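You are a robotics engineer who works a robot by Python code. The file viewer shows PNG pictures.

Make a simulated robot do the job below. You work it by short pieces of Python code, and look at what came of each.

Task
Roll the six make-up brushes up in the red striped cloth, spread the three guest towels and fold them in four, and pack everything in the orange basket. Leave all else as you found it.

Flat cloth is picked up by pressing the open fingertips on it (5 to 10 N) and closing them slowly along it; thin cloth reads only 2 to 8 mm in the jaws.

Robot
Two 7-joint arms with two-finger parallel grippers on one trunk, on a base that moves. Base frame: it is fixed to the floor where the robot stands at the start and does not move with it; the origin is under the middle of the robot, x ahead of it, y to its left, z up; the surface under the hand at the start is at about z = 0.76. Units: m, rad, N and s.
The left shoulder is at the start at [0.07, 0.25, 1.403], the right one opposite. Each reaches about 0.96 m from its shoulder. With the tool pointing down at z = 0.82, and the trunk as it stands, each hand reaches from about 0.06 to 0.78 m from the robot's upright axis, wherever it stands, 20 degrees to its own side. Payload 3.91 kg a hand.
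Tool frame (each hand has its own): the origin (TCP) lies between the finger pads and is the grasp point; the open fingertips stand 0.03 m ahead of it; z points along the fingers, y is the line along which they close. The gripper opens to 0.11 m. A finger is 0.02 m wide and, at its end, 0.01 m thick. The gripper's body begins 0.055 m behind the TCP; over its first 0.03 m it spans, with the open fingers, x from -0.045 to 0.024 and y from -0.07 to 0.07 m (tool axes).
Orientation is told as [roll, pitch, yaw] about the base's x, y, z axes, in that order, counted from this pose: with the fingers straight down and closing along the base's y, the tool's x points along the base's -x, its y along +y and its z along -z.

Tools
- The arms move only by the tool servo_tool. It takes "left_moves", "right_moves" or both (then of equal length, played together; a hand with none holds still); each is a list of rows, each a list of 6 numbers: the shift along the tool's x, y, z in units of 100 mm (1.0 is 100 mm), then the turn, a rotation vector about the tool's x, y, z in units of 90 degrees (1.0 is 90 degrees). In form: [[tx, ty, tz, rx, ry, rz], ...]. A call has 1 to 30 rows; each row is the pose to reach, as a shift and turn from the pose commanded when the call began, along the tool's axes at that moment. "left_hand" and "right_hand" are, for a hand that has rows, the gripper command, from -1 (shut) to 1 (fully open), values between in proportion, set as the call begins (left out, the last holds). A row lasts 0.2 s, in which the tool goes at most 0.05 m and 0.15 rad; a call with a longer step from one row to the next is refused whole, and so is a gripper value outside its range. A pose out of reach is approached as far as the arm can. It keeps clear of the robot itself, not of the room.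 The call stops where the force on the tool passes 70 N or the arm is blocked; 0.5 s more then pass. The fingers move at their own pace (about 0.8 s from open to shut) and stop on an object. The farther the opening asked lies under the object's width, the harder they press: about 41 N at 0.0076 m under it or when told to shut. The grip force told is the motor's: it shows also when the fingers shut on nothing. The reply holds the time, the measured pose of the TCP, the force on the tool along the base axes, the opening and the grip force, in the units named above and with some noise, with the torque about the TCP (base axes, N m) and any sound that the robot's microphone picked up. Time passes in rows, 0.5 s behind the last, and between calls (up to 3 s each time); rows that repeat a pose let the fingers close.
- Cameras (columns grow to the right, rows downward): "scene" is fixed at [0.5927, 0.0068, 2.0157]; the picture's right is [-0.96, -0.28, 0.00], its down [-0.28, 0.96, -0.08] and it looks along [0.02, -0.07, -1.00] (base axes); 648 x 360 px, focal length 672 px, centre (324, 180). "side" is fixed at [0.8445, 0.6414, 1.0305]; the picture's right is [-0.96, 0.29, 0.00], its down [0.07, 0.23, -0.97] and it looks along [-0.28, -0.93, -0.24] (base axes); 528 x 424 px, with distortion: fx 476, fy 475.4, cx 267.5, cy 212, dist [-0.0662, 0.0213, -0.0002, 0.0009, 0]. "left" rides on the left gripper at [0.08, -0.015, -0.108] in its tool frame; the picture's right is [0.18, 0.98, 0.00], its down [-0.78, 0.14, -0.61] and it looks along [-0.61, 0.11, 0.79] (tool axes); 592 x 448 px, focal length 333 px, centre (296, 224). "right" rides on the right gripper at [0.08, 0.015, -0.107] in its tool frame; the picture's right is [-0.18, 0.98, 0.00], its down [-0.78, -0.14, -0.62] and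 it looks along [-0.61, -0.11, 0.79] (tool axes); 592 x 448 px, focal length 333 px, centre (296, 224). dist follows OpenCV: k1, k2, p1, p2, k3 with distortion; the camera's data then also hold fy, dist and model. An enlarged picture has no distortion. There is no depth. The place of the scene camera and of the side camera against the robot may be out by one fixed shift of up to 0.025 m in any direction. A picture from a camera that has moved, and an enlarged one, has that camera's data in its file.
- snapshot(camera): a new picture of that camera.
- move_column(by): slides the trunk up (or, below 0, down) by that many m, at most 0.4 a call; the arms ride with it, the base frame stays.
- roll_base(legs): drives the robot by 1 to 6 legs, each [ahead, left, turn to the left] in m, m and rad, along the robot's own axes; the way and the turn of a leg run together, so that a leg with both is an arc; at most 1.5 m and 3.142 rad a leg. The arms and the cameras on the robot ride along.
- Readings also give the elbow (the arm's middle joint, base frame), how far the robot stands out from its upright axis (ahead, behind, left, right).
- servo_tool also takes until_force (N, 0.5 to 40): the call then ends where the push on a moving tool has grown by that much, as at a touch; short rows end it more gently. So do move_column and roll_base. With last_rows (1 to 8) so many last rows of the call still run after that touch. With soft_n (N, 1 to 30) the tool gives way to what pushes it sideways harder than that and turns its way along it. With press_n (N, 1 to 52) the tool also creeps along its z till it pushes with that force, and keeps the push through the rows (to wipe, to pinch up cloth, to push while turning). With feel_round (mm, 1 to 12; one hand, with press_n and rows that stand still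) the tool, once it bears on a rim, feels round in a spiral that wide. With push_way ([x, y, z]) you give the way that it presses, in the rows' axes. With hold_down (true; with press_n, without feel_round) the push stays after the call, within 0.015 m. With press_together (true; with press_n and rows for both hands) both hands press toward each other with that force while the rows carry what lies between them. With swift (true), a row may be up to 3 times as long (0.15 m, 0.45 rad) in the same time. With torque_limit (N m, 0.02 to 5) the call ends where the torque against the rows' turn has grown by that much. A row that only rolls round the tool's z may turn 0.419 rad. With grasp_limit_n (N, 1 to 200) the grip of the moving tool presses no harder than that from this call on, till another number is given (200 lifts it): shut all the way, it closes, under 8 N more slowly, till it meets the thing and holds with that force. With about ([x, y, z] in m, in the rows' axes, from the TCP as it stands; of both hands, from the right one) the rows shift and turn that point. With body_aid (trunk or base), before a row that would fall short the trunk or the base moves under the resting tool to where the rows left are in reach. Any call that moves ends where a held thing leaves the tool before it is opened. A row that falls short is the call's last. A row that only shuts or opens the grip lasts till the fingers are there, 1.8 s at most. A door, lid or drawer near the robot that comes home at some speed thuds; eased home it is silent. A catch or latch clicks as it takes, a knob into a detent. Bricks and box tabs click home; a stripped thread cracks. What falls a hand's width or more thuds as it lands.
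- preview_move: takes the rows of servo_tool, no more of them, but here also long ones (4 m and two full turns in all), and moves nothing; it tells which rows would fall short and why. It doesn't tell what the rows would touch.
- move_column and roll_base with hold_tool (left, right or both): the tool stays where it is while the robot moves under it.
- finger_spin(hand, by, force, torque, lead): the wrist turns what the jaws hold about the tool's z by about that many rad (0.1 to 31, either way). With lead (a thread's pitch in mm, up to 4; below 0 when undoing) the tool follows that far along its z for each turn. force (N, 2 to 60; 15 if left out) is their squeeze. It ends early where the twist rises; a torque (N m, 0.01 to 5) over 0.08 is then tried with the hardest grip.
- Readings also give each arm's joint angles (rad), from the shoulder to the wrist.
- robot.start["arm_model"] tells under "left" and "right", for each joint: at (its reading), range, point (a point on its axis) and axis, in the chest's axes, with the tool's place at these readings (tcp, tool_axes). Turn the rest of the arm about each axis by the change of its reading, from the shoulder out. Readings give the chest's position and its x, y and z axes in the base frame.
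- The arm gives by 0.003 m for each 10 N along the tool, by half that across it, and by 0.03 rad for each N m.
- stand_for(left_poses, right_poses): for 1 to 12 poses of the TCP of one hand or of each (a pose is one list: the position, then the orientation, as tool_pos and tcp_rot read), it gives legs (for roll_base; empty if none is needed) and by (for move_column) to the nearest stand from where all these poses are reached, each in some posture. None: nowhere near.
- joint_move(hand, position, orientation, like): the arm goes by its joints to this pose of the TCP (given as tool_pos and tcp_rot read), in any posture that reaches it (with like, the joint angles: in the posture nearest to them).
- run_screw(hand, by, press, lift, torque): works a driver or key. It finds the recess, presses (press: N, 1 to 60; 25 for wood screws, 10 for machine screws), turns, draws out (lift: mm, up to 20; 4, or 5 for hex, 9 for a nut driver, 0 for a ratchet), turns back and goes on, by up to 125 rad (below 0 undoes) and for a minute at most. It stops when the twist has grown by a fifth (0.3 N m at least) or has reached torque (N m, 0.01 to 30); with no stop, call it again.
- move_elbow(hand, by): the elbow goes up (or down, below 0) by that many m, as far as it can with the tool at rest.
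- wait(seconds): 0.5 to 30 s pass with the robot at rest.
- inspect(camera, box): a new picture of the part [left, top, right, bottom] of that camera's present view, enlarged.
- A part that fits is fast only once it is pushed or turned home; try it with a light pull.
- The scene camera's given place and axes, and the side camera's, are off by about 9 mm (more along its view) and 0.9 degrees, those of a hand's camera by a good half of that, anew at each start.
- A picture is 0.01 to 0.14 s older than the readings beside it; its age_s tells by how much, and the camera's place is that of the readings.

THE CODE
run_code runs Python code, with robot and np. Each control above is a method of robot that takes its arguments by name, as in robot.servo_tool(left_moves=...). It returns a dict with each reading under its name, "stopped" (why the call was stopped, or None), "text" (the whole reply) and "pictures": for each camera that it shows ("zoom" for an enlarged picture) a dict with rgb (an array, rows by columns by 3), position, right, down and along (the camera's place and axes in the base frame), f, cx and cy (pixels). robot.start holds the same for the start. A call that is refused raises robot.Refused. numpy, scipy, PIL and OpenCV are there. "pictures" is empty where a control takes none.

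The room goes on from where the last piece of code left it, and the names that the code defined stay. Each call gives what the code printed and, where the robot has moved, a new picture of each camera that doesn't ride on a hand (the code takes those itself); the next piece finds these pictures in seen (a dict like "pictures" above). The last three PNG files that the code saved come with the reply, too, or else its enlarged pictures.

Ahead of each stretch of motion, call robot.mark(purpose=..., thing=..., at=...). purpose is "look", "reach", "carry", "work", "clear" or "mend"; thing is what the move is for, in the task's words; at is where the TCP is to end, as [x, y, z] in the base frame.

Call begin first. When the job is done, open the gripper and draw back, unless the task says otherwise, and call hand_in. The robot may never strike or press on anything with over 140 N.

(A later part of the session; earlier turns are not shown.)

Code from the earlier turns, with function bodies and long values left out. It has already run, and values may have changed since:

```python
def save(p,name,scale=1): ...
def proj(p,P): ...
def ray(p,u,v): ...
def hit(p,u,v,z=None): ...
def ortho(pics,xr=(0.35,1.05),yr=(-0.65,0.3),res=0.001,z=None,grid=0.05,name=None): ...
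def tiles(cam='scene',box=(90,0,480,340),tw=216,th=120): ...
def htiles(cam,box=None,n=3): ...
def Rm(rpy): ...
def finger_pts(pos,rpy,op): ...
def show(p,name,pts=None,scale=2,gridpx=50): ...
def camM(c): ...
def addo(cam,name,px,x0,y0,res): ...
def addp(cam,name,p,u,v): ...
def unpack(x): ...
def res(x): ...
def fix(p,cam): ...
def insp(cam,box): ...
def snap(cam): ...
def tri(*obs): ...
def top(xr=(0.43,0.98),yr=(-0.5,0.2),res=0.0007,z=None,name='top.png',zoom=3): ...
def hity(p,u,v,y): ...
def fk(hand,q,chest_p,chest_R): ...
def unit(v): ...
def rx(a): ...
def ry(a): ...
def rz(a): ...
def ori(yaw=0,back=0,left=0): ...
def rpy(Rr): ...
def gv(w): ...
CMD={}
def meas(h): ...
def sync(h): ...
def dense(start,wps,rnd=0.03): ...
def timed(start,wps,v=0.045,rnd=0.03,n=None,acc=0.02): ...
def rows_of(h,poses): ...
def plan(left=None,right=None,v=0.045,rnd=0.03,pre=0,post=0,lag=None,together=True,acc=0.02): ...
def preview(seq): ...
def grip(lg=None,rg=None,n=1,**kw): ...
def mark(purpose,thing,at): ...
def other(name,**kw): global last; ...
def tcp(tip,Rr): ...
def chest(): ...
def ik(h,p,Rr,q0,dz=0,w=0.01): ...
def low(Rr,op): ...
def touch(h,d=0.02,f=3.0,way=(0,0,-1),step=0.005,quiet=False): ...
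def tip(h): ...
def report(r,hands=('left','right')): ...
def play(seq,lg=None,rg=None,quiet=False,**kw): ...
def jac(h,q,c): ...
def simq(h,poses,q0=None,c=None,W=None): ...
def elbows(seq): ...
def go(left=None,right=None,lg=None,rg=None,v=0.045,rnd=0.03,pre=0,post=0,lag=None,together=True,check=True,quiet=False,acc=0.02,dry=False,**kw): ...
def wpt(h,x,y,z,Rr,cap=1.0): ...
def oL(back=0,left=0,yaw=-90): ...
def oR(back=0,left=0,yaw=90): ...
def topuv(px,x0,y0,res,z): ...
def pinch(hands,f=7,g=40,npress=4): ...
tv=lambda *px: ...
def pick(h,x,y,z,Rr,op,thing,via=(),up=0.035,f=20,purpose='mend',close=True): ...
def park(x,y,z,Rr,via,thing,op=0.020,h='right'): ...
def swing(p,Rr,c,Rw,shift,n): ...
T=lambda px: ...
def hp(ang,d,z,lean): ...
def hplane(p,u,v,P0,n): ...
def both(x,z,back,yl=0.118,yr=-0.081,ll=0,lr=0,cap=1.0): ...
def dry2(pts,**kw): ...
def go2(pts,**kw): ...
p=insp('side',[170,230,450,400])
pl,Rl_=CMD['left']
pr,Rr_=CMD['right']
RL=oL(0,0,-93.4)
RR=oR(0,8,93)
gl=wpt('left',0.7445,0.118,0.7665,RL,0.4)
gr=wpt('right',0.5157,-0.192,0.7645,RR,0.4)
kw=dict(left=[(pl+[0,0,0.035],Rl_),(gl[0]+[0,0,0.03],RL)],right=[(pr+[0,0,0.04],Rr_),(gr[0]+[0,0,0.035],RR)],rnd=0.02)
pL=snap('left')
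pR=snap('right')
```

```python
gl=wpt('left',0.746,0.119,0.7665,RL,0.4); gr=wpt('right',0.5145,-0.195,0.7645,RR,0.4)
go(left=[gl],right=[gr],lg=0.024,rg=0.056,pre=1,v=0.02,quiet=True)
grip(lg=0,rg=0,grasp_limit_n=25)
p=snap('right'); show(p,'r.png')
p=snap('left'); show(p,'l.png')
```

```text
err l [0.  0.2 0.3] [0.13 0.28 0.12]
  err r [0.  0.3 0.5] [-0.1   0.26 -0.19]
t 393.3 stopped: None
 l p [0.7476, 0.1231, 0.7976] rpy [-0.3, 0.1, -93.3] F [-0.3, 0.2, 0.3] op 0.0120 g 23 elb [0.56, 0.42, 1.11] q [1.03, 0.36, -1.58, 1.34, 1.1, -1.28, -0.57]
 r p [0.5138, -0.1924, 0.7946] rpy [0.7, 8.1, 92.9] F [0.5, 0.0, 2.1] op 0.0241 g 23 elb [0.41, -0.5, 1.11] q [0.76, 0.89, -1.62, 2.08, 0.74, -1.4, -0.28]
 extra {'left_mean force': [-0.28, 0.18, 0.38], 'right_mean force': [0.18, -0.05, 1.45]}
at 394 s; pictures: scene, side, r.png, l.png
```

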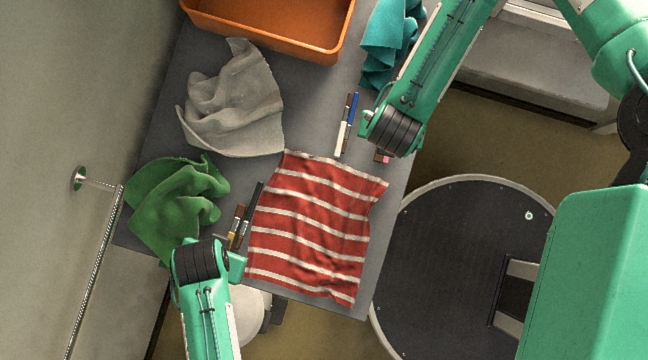

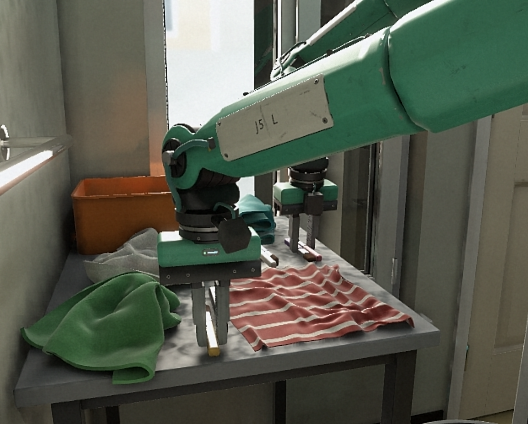

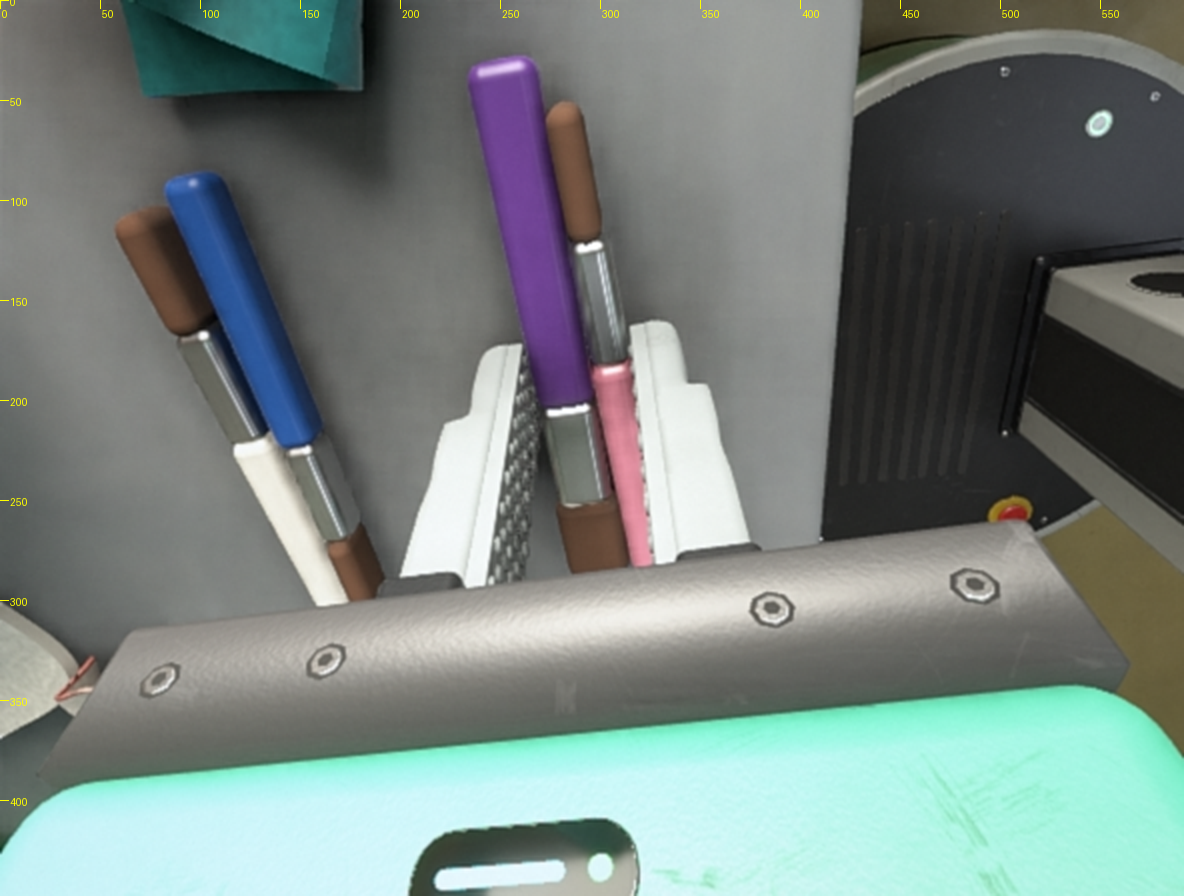

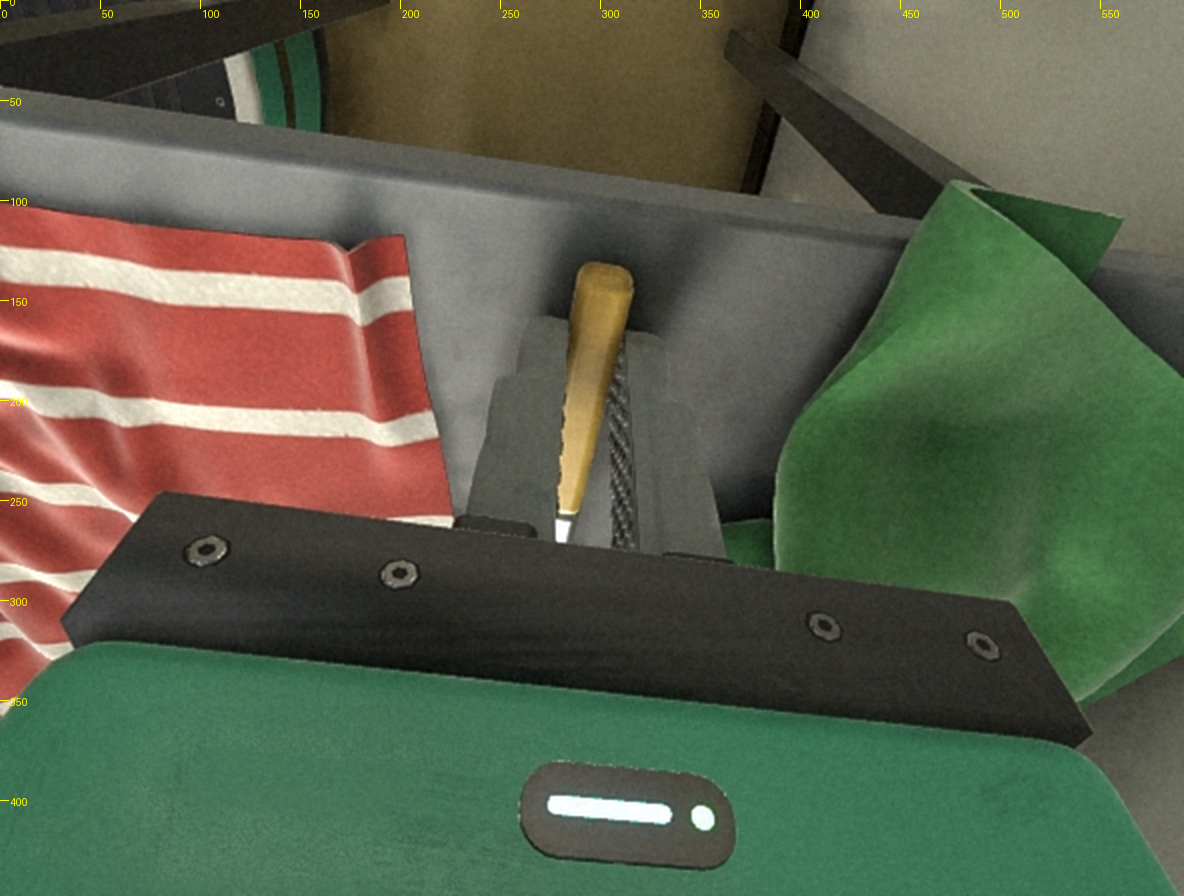

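```python
pl,Rl_=CMD['left']; pr,Rr_=CMD['right']
RR=rz(-3)@Rr_
gr=wpt('right',0.5785,0.015,0.7678,RR,0.35)
mark('carry','pink and purple make-up brushes',gr[0])
go(right=[(pr+[0.004,0.012,0.04],Rr_),(gr[0]+[0,-0.005,0.04],RR),gr],left=[(pl+[0,0,0.04],Rl_)],rnd=0.02)
grip(rg=0.031,quiet=True)
p=insp('side',[220,240,420,380]); show(p,'side.png',scale=2)
p=snap('right'); show(p,'r.png')
```

```text
err l [0.7 0.8 0.1] [0.13 0.28 0.12]
  err r [ 1.5 -0.6 -1.4] [-0.32  0.38  0.04]
t 398.4 stopped: None
 l p [0.7483, 0.1239, 0.8377] rpy [-0.3, 0.1, -93.3] F [-0.4, 0.1, 0.3] op 0.0120 g 23 elb [0.57, 0.43, 1.13] q [1.09, 0.39, -1.57, 1.43, 1.14, -1.33, -0.53]
 r p [0.5792, 0.0176, 0.7961] rpy [0.8, 8.3, 90.1] F [0.0, 0.0, -0.3] op 0.0241 g 23 elb [0.52, -0.32, 1.05] q [0.84, 0.34, -1.58, 1.73, 0.84, -1.59, -0.13]
at 399 s; pictures: scene, side, side.png, r.png
```

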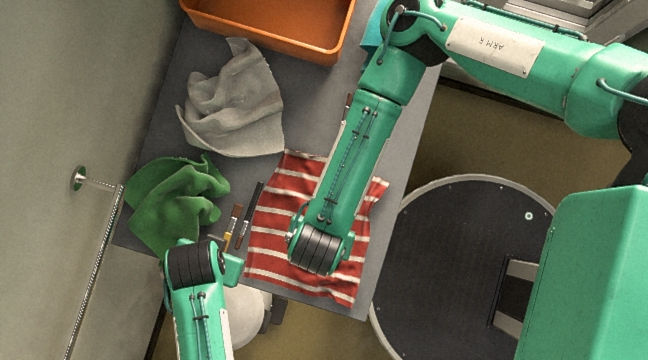

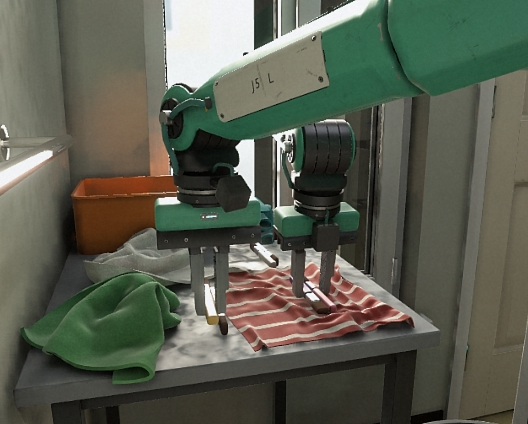

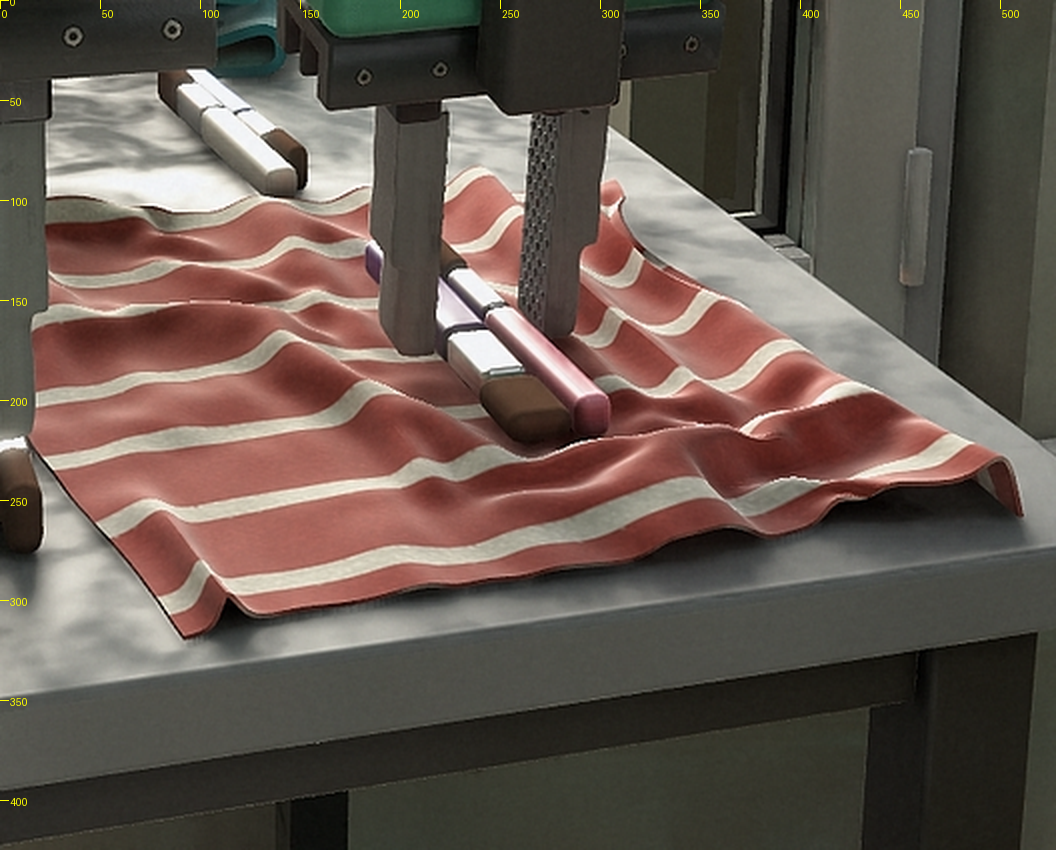

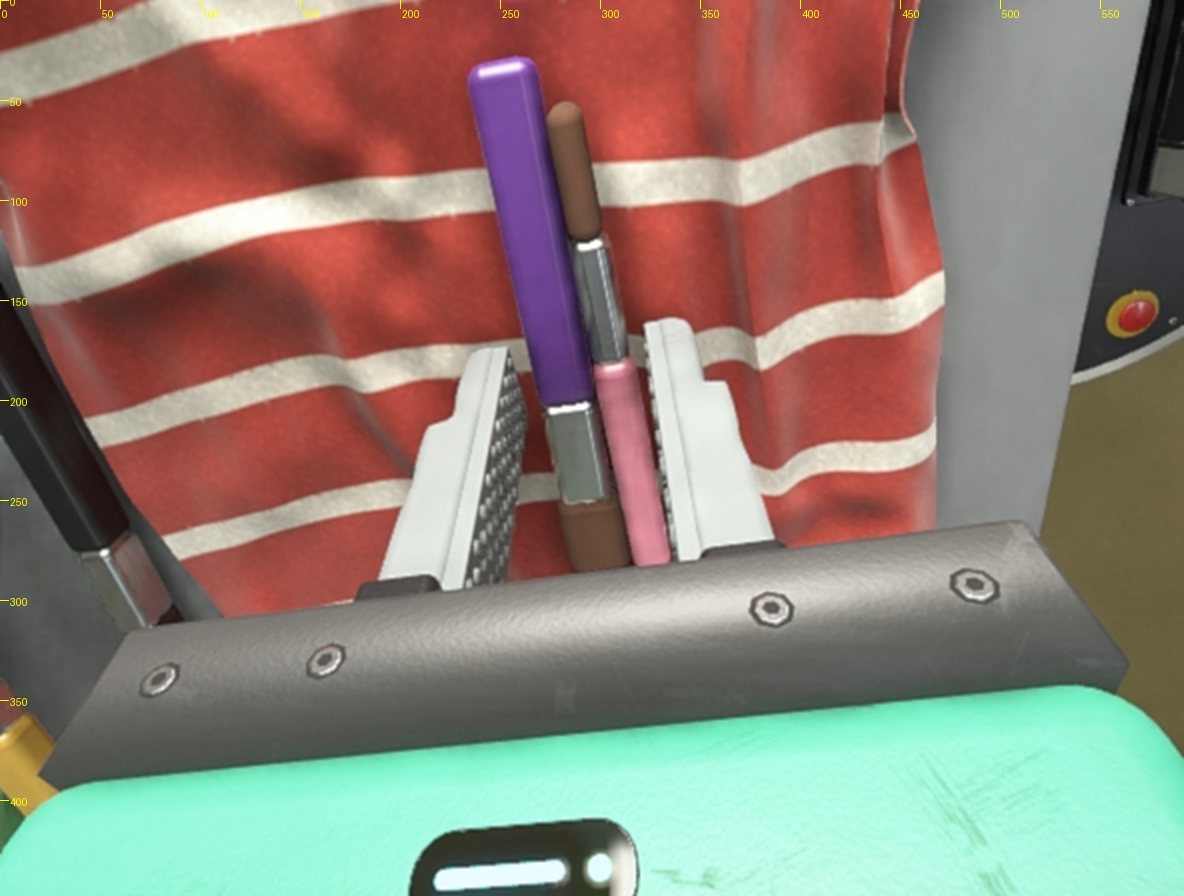

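```python
pl,Rl_=CMD['left']; pr,Rr_=CMD['right']
RR=oR(0,0,92.5); RL=oL(0,0,-90)
gr=wpt('right',0.591,-0.187,0.7665,RR,0.4); gl=wpt('left',0.602,0.058,0.777,RL,0.35)
mark('carry','yellow make-up brush',gl[0])
kw=dict(right=[(pr+[0,-0.003,0.045],Rr_),(gr[0]+[0,0,0.035],RR)],left=[(gl[0]+[0.004,0.005,0.028],RL)],rnd=0.02,lag={'left':4})
go(dry=True,**kw)
go(**kw)
pL=snap('left'); pR=snap('right')
ortho([pL],(0.54,0.66),(-0.06,0.12),0.0002,z=0.774,grid=0.01,name='ol.png')
ortho([pR],(0.54,0.66),(-0.28,-0.10),0.0002,z=0.773,grid=0.01,name='or.png')
top((0.52,0.66),(-0.1,0.12),0.0002,0.774,name='top.png',zoom=6)
```

```text
10 every row is in reach {'left': {'ymin': np.float64(0.427), 'ymax': np.float64(0.435), 'zmin': np.float64(1.093), 'end': array([0.55, 0.43, 1.09]), 'q': array([ 0.99,  0.37, -1.64,  1.76,  0.98, -1.42, -0.12]), 'margin': array([1.88, 0.77, 0.93, 0.75, 1.72, 0.59, 2.46])}, 'right': {'ymin': np.float64(-0.503), 'ymax': np.float64(-0.318), 'zmin': np.float64(1.05), 'end': array([ 0.43, -0.5 ,  1.13]), 'q': array([ 0.85,  0.91, -1.5 ,  1.98,  0.95, -1.3 , -0.47]), 'margin': array([2.  , 0.75, 1.  , 0.53, 1.91, 0.37, 2.53])}}
  err l [-0.5 -0.6  1.4] [-0.11  0.29 -0.18]
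  err r [-1.   0.5  0.3] [-0.    0.11 -0.37]
t 402.2 stopped: None
 l p [0.6075, 0.0664, 0.8369] rpy [-0.3, -0.1, -90.2] F [-0.2, 0.0, 0.2] op 0.0120 g 22 elb [0.55, 0.43, 1.09] q [0.99, 0.38, -1.64, 1.77, 0.98, -1.42, -0.11]
 r p [0.589, -0.1875, 0.8318] rpy [0.1, 0.0, 92.1] F [-0.1, 0.0, -0.2] op 0.0311 g 0 elb [0.43, -0.5, 1.13] q [0.84, 0.91, -1.49, 2.0, 0.94, -1.31, -0.46]
at 402 s; pictures: scene, side, ol.png, or.png, top.png
```

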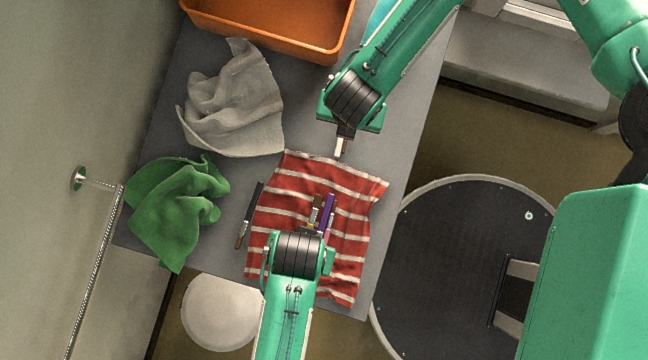

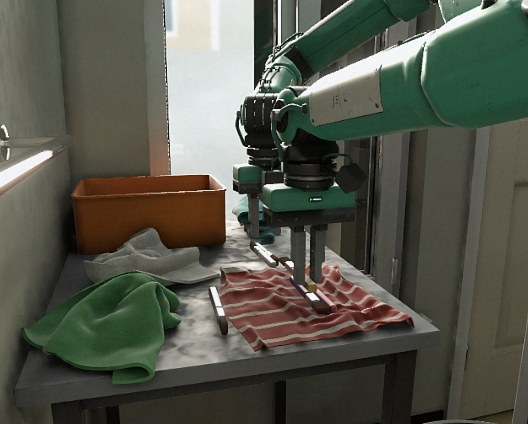

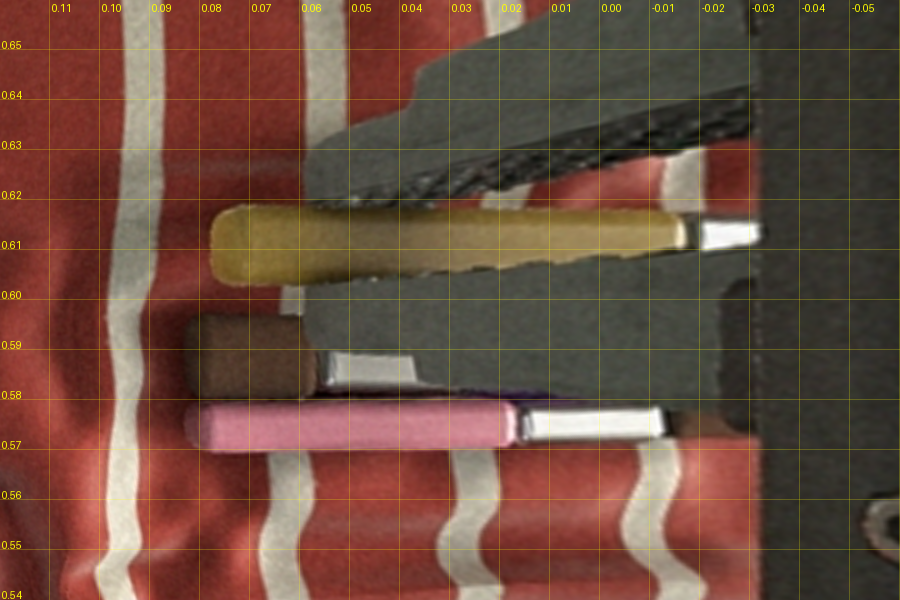

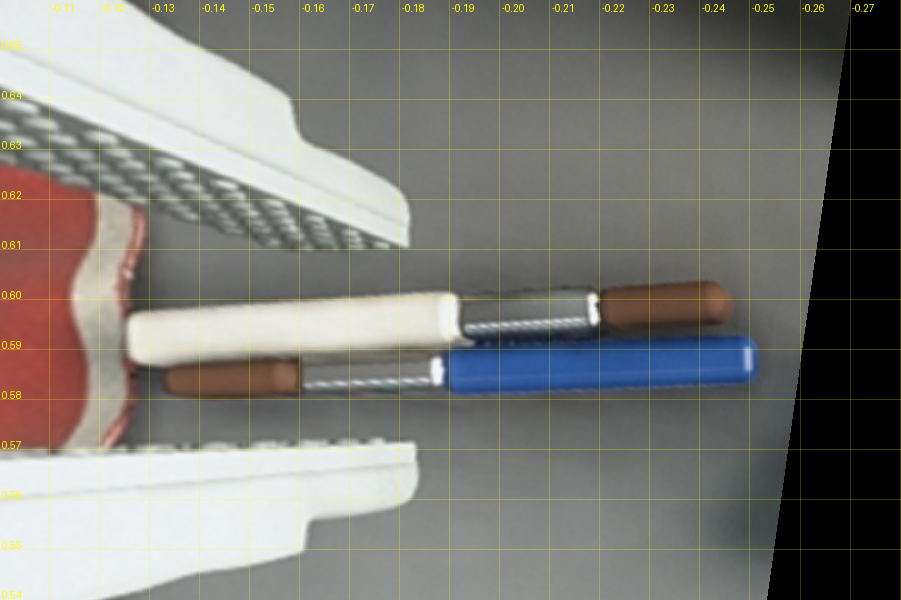

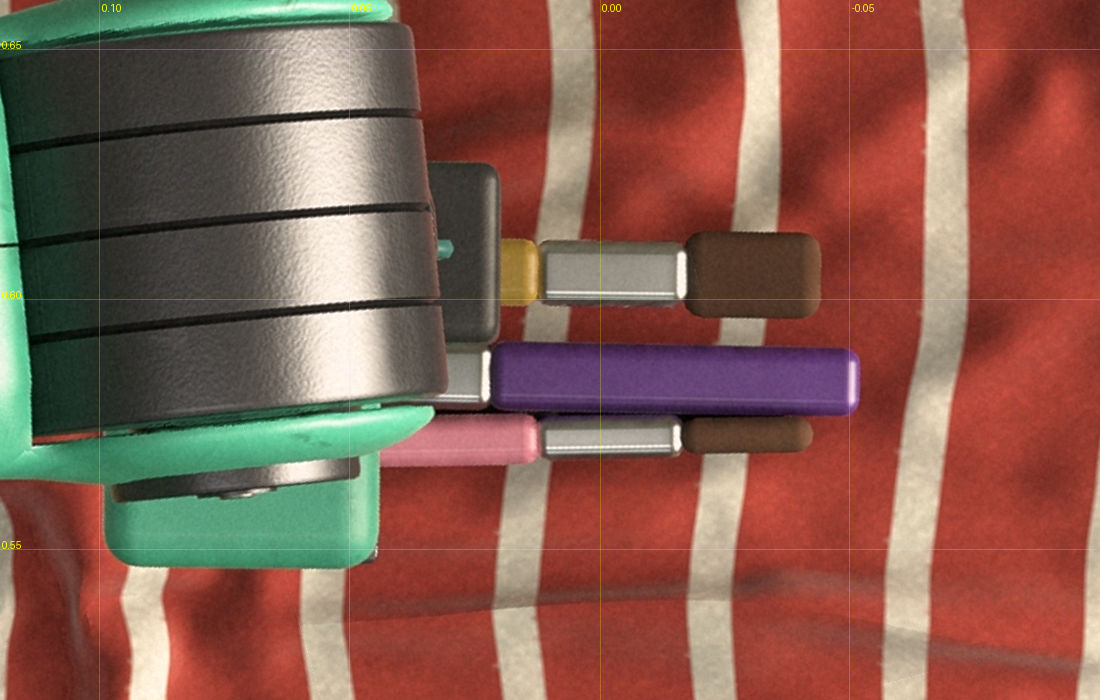

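```python
gl=wpt('left',0.6020,0.055,0.7750,RL,0.35); gr=wpt('right',0.5915,-0.188,0.7680,RR,0.4)
go(left=[gl],right=[gr],v=0.02)
grip(lg=0.019,rg=0,grasp_limit_n=25)
p=insp('side',[220,240,420,380]); show(p,'side.png',scale=2)
p=snap('right'); show(p,'r.png')
top((0.52,0.66),(-0.1,0.12),0.0002,0.774,name='top.png',zoom=6)
```

```text
err l [ 0.5 -0.8 -0.6] [ 0.    0.29 -0.18]
  err r [-0.7 -0.8  0.1] [-0.01  0.23 -0.37]
t 403.2 stopped: None
 l p [0.6045, 0.0582, 0.8049] rpy [-0.3, 0.0, -90.2] F [-0.3, 0.2, 0.3] op 0.0120 g 23 elb [0.54, 0.42, 1.08] q [0.95, 0.34, -1.66, 1.7, 0.94, -1.38, -0.13]
 r p [0.5898, -0.1898, 0.7981] rpy [0.2, 0.0, 92.1] F [0.0, 0.1, 0.3] op 0.0311 g 0 elb [0.43, -0.5, 1.12] q [0.8, 0.88, -1.51, 1.92, 0.91, -1.26, -0.48]
  err l [-0.5  0.1  0.3] [-0.    0.29  0.27]
  err r [ 0.1  0.2 -0.1] [ 0.1   0.29 -0.37]
t 408.4 stopped: None
 l p [0.604, 0.0583, 0.8052] rpy [-0.3, 0.0, -89.7] F [-0.5, -0.1, 0.4] op 0.0190 g 0 elb [0.54, 0.42, 1.08] q [0.95, 0.34, -1.66, 1.7, 0.94, -1.38, -0.12]
 r p [0.5899, -0.1896, 0.798] rpy [0.3, -0.1, 92.1] F [-0.4, 0.1, 0.2] op 0.0199 g 22 elb [0.43, -0.5, 1.12] q [0.8, 0.88, -1.51, 1.92, 0.91, -1.26, -0.48]
 extra {'left_mean force': [-0.43, 0.07, 0.39], 'right_mean force': [-0.11, 0.08, 0.12]}
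at 412 s; pictures: scene, side, side.png, r.png, top.png
```

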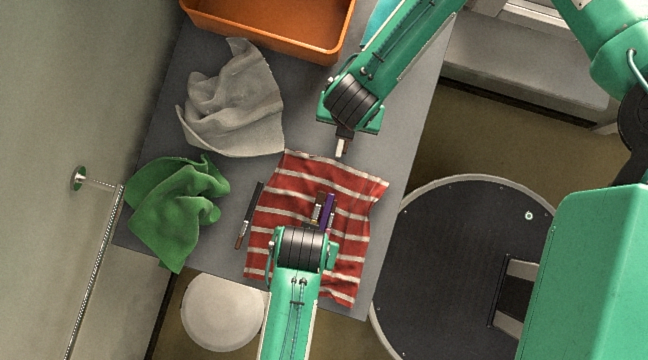

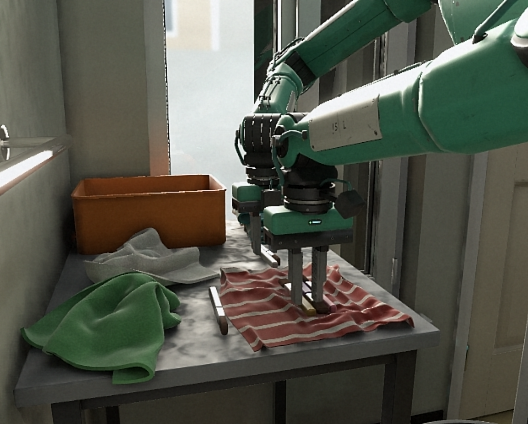

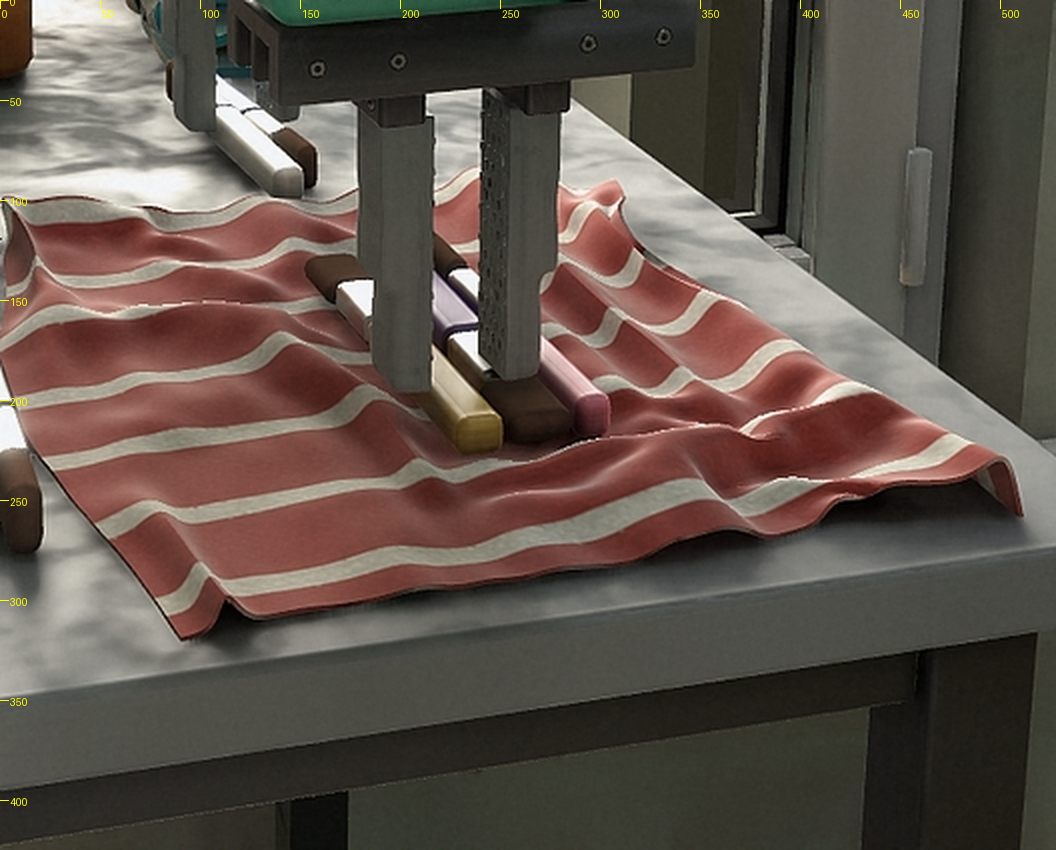

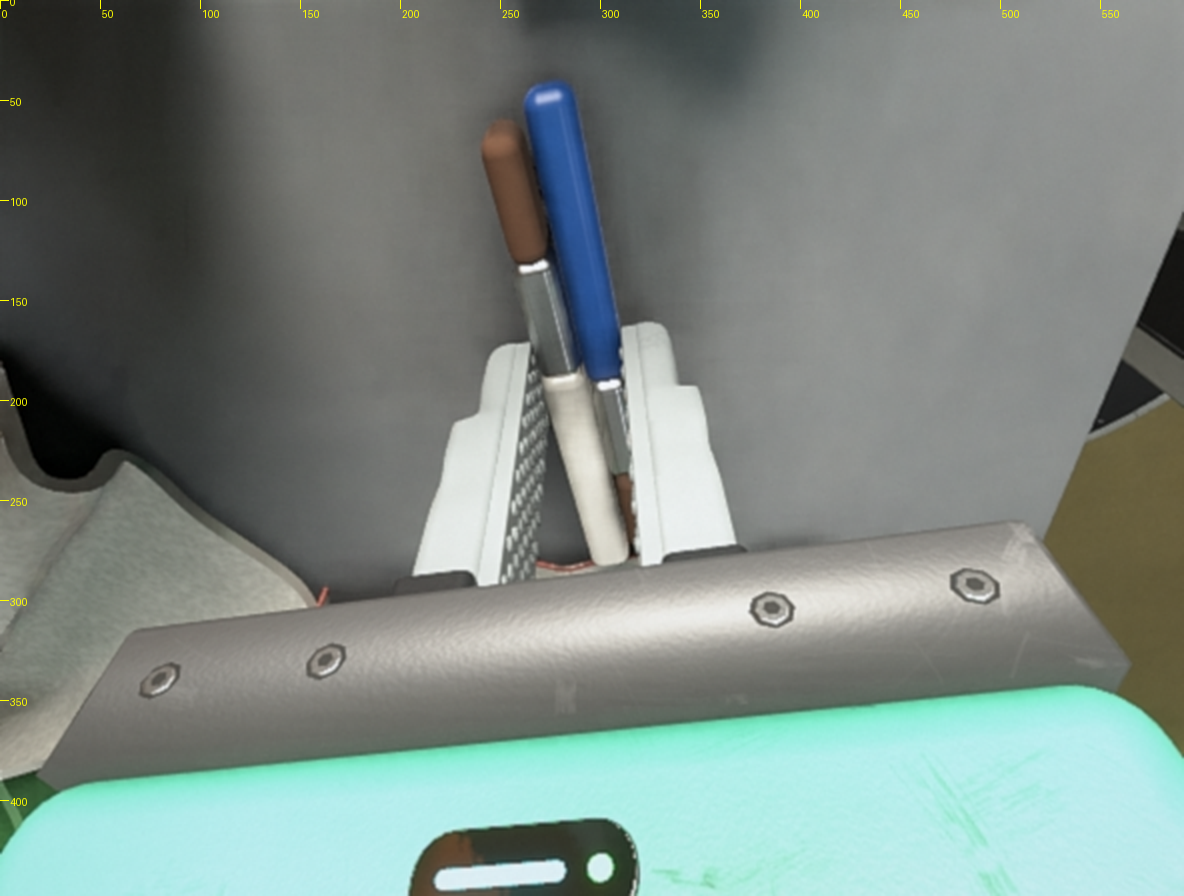

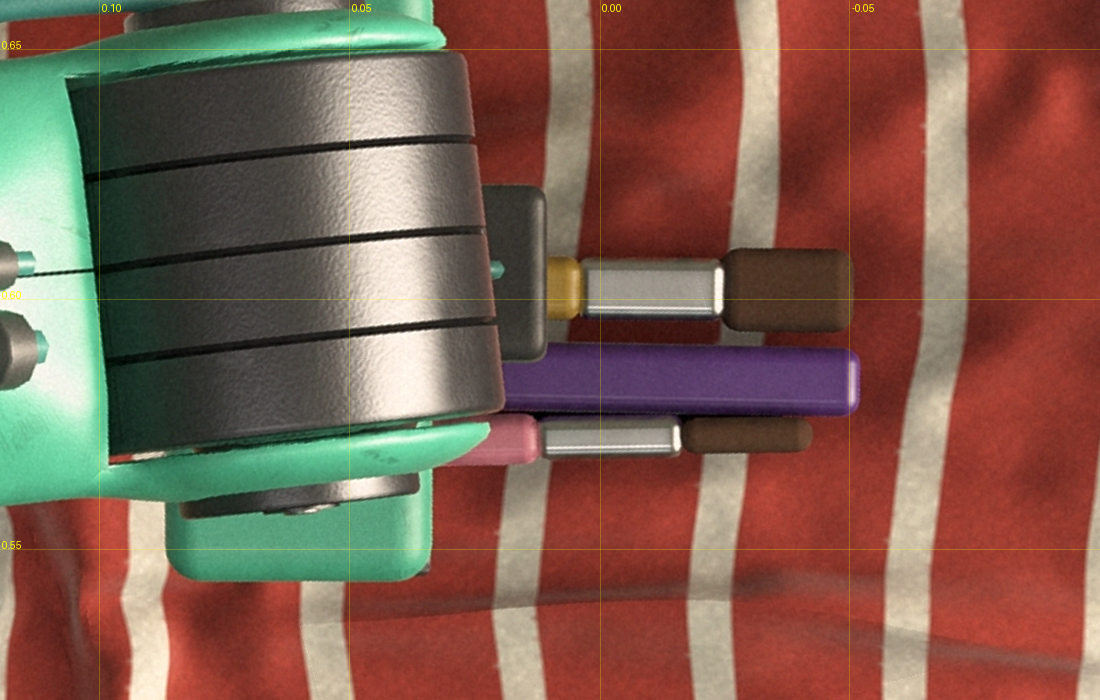

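```python
pl,Rl_=CMD['left']; pr,Rr_=CMD['right']
RL=oL(0,0,-93.4); RR=rz(-2.5)@Rr_
gl=wpt('left',0.7225,0.030,0.7690,RL,0.4); gr=wpt('right',0.5815,0.013,0.7855,RR,0.3)
mark('carry','white and blue make-up brushes',gr[0])
kw=dict(left=[(pl+[0.003,0,0.03],Rl_),(gl[0]+[0,0.01,0.03],RL)],right=[(pr+[0,0.02,0.04],Rr_),(gr[0]+[0,-0.005,0.028],RR),gr],rnd=0.02,lag={'right':2})
go(dry=True,**kw)
go(**kw)
pL=snap('left')
ortho([pL],(0.68,0.76),(-0.05,0.12),0.0002,z=0.774,grid=0.01,name='ol.png')
p=insp('side',[220,240,420,380]); show(p,'side.png',scale=2)
p=snap('right'); show(p,'r.png')
```

```text
11 every row is in reach {'left': {'ymin': np.float64(0.371), 'ymax': np.float64(0.416), 'zmin': np.float64(1.082), 'end': array([0.57, 0.37, 1.11]), 'q': array([ 1.06,  0.23, -1.58,  1.36,  1.1 , -1.35, -0.44]), 'margin': array([1.91, 0.63, 0.92, 0.8 , 1.76, 0.59, 2.56])}, 'right': {'ymin': np.float64(-0.496), 'ymax': np.float64(-0.348), 'zmin': np.float64(1.051), 'end': array([ 0.51, -0.35,  1.05]), 'q': array([ 0.83,  0.43, -1.52,  1.82,  0.85, -1.48, -0.17]), 'margin': array([1.95, 0.83, 1.04, 0.53, 1.92, 0.49, 2.51])}}
  err l [ 0.4  0.9 -0.4] [-0.09  0.41  0.01]
  err r [0.7 0.8 0.2] [-0.23  0.52 -0.22]
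t 416.1 stopped: None
 l p [0.7249, 0.0449, 0.8291] rpy [-0.4, -0.1, -93.4] F [-0.2, 0.0, 0.2] op 0.0190 g 0 elb [0.57, 0.37, 1.11] q [1.06, 0.24, -1.58, 1.38, 1.1, -1.36, -0.44]
 r p [0.5812, 0.0128, 0.8157] rpy [0.5, 0.2, 89.8] F [-0.2, -0.1, -0.1] op 0.0199 g 22 elb [0.51, -0.35, 1.05] q [0.83, 0.42, -1.52, 1.82, 0.85, -1.49, -0.16]
at 418 s; pictures: scene, side, ol.png, side.png, r.png
```

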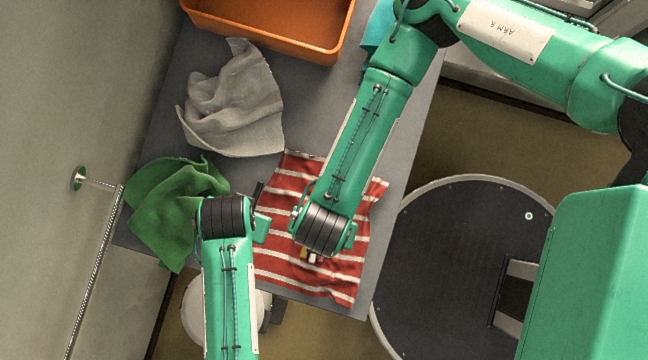

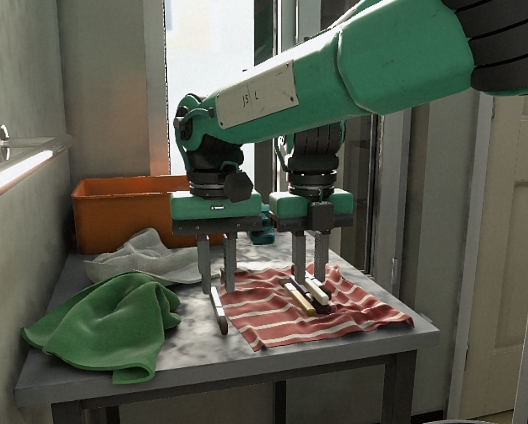

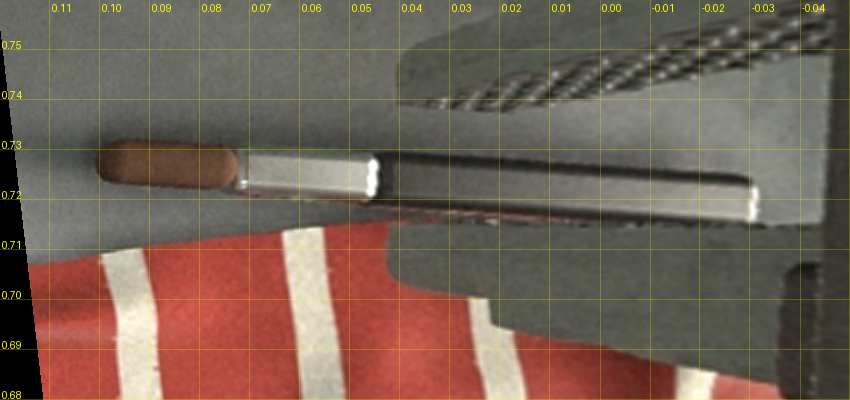

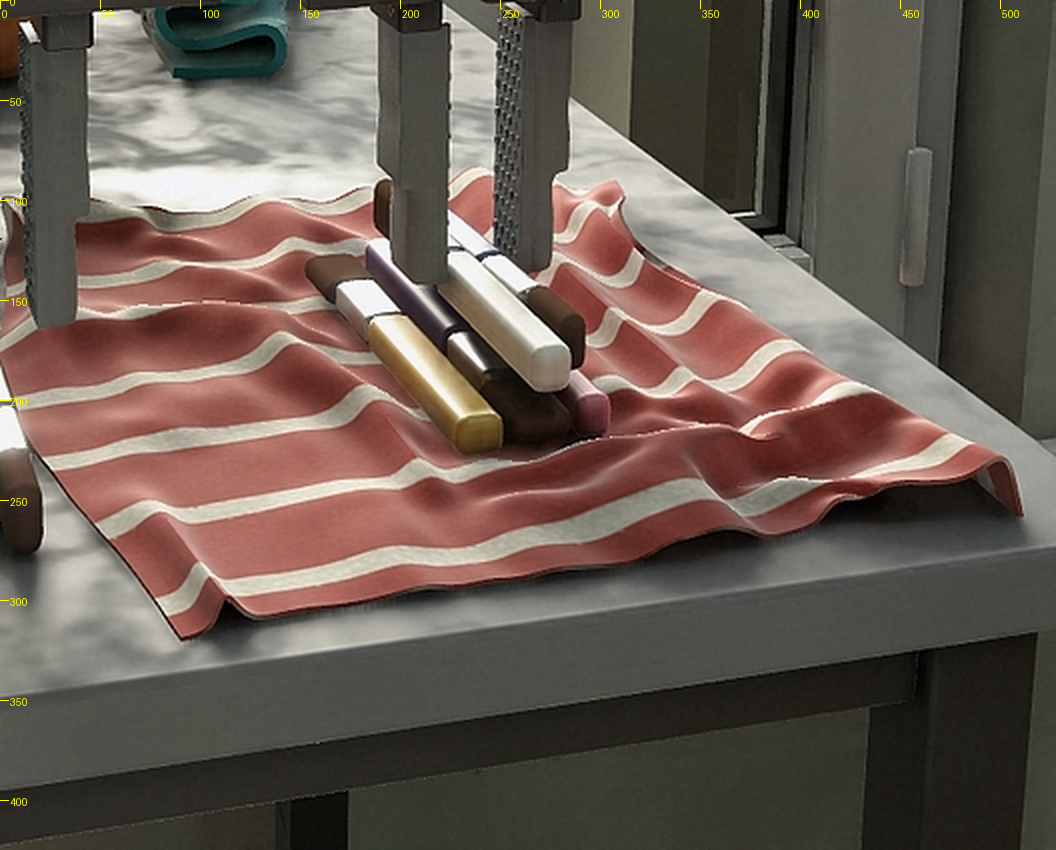

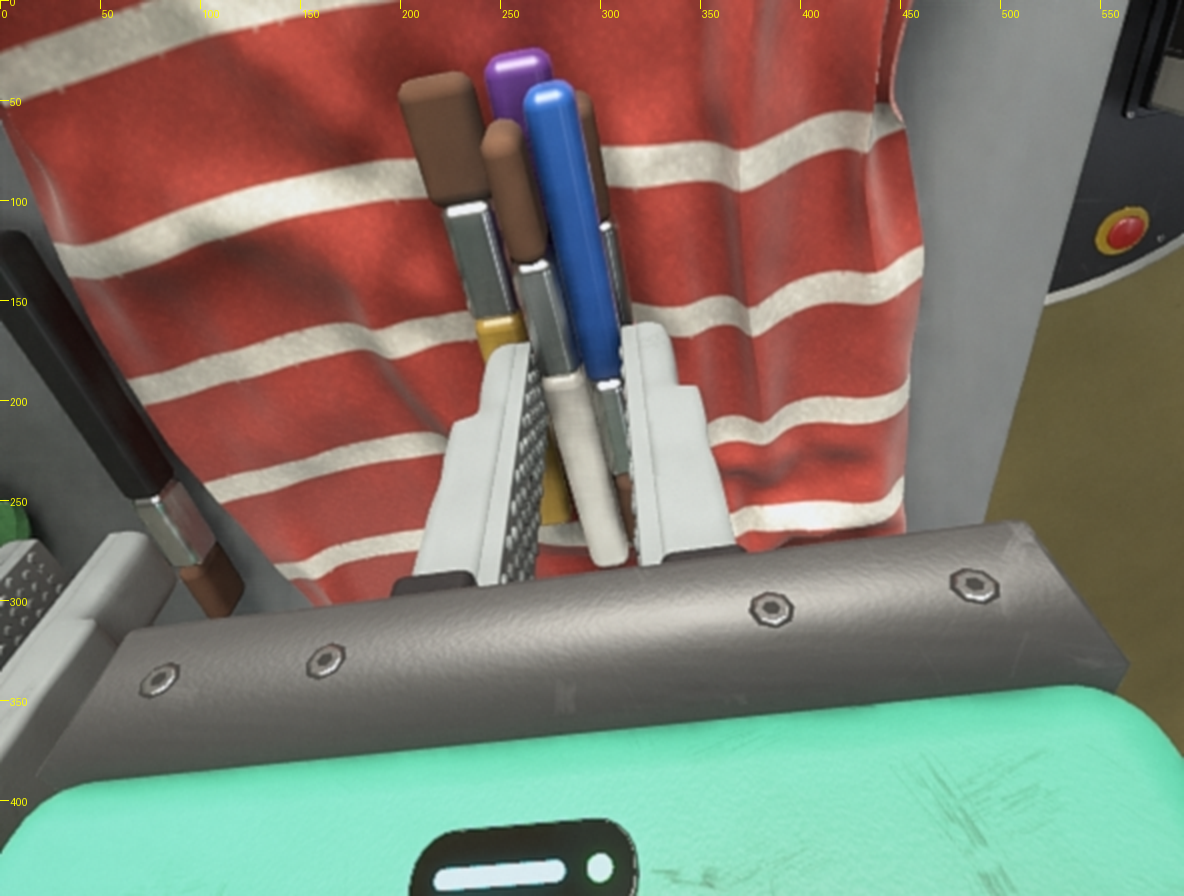

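```python
pr,Rr_=CMD['right']
play({'right':[(pr+[0,0,-0.0025],Rr_)]},quiet=True)
grip(rg=0.027,quiet=True)
pr,Rr_=CMD['right']
gl=wpt('left',0.7225,0.031,0.7695,RL,0.4); hr=wpt('right',0.508,-0.078,0.805,oR(0,0,90))
mark('reach','black make-up brush',gl[0])
go(right=[(pr+[0,-0.002,0.03],Rr_),hr],left=[gl],lag={'left':3},rnd=0.015,rg=0.027,quiet=True)
grip(lg=0,grasp_limit_n=25)
p=insp('side',[180,240,430,380]); show(p,'side.png',scale=2)
top((0.47,0.74),(-0.13,0.16),0.00025,0.785,name='top.png',zoom=6)
p=snap('left'); show(p,'l.png')
```

```text
err l [ 0.  -0.1  0.3] [-0.26  0.42  0.01]
t 424.0 stopped: None
 l p [0.7248, 0.0349, 0.8] rpy [-0.4, -0.3, -93.4] F [0.1, 0.1, 0.4] op 0.0109 g 21 elb [0.57, 0.36, 1.1] q [1.02, 0.19, -1.59, 1.3, 1.08, -1.31, -0.46]
 extra {'left_mean force': [-0.21, -0.09, 0.64], 'right_mean force': [0.07, 0.1, 0.17]}
at 424 s; pictures: scene, side, side.png, top.png, l.png
```

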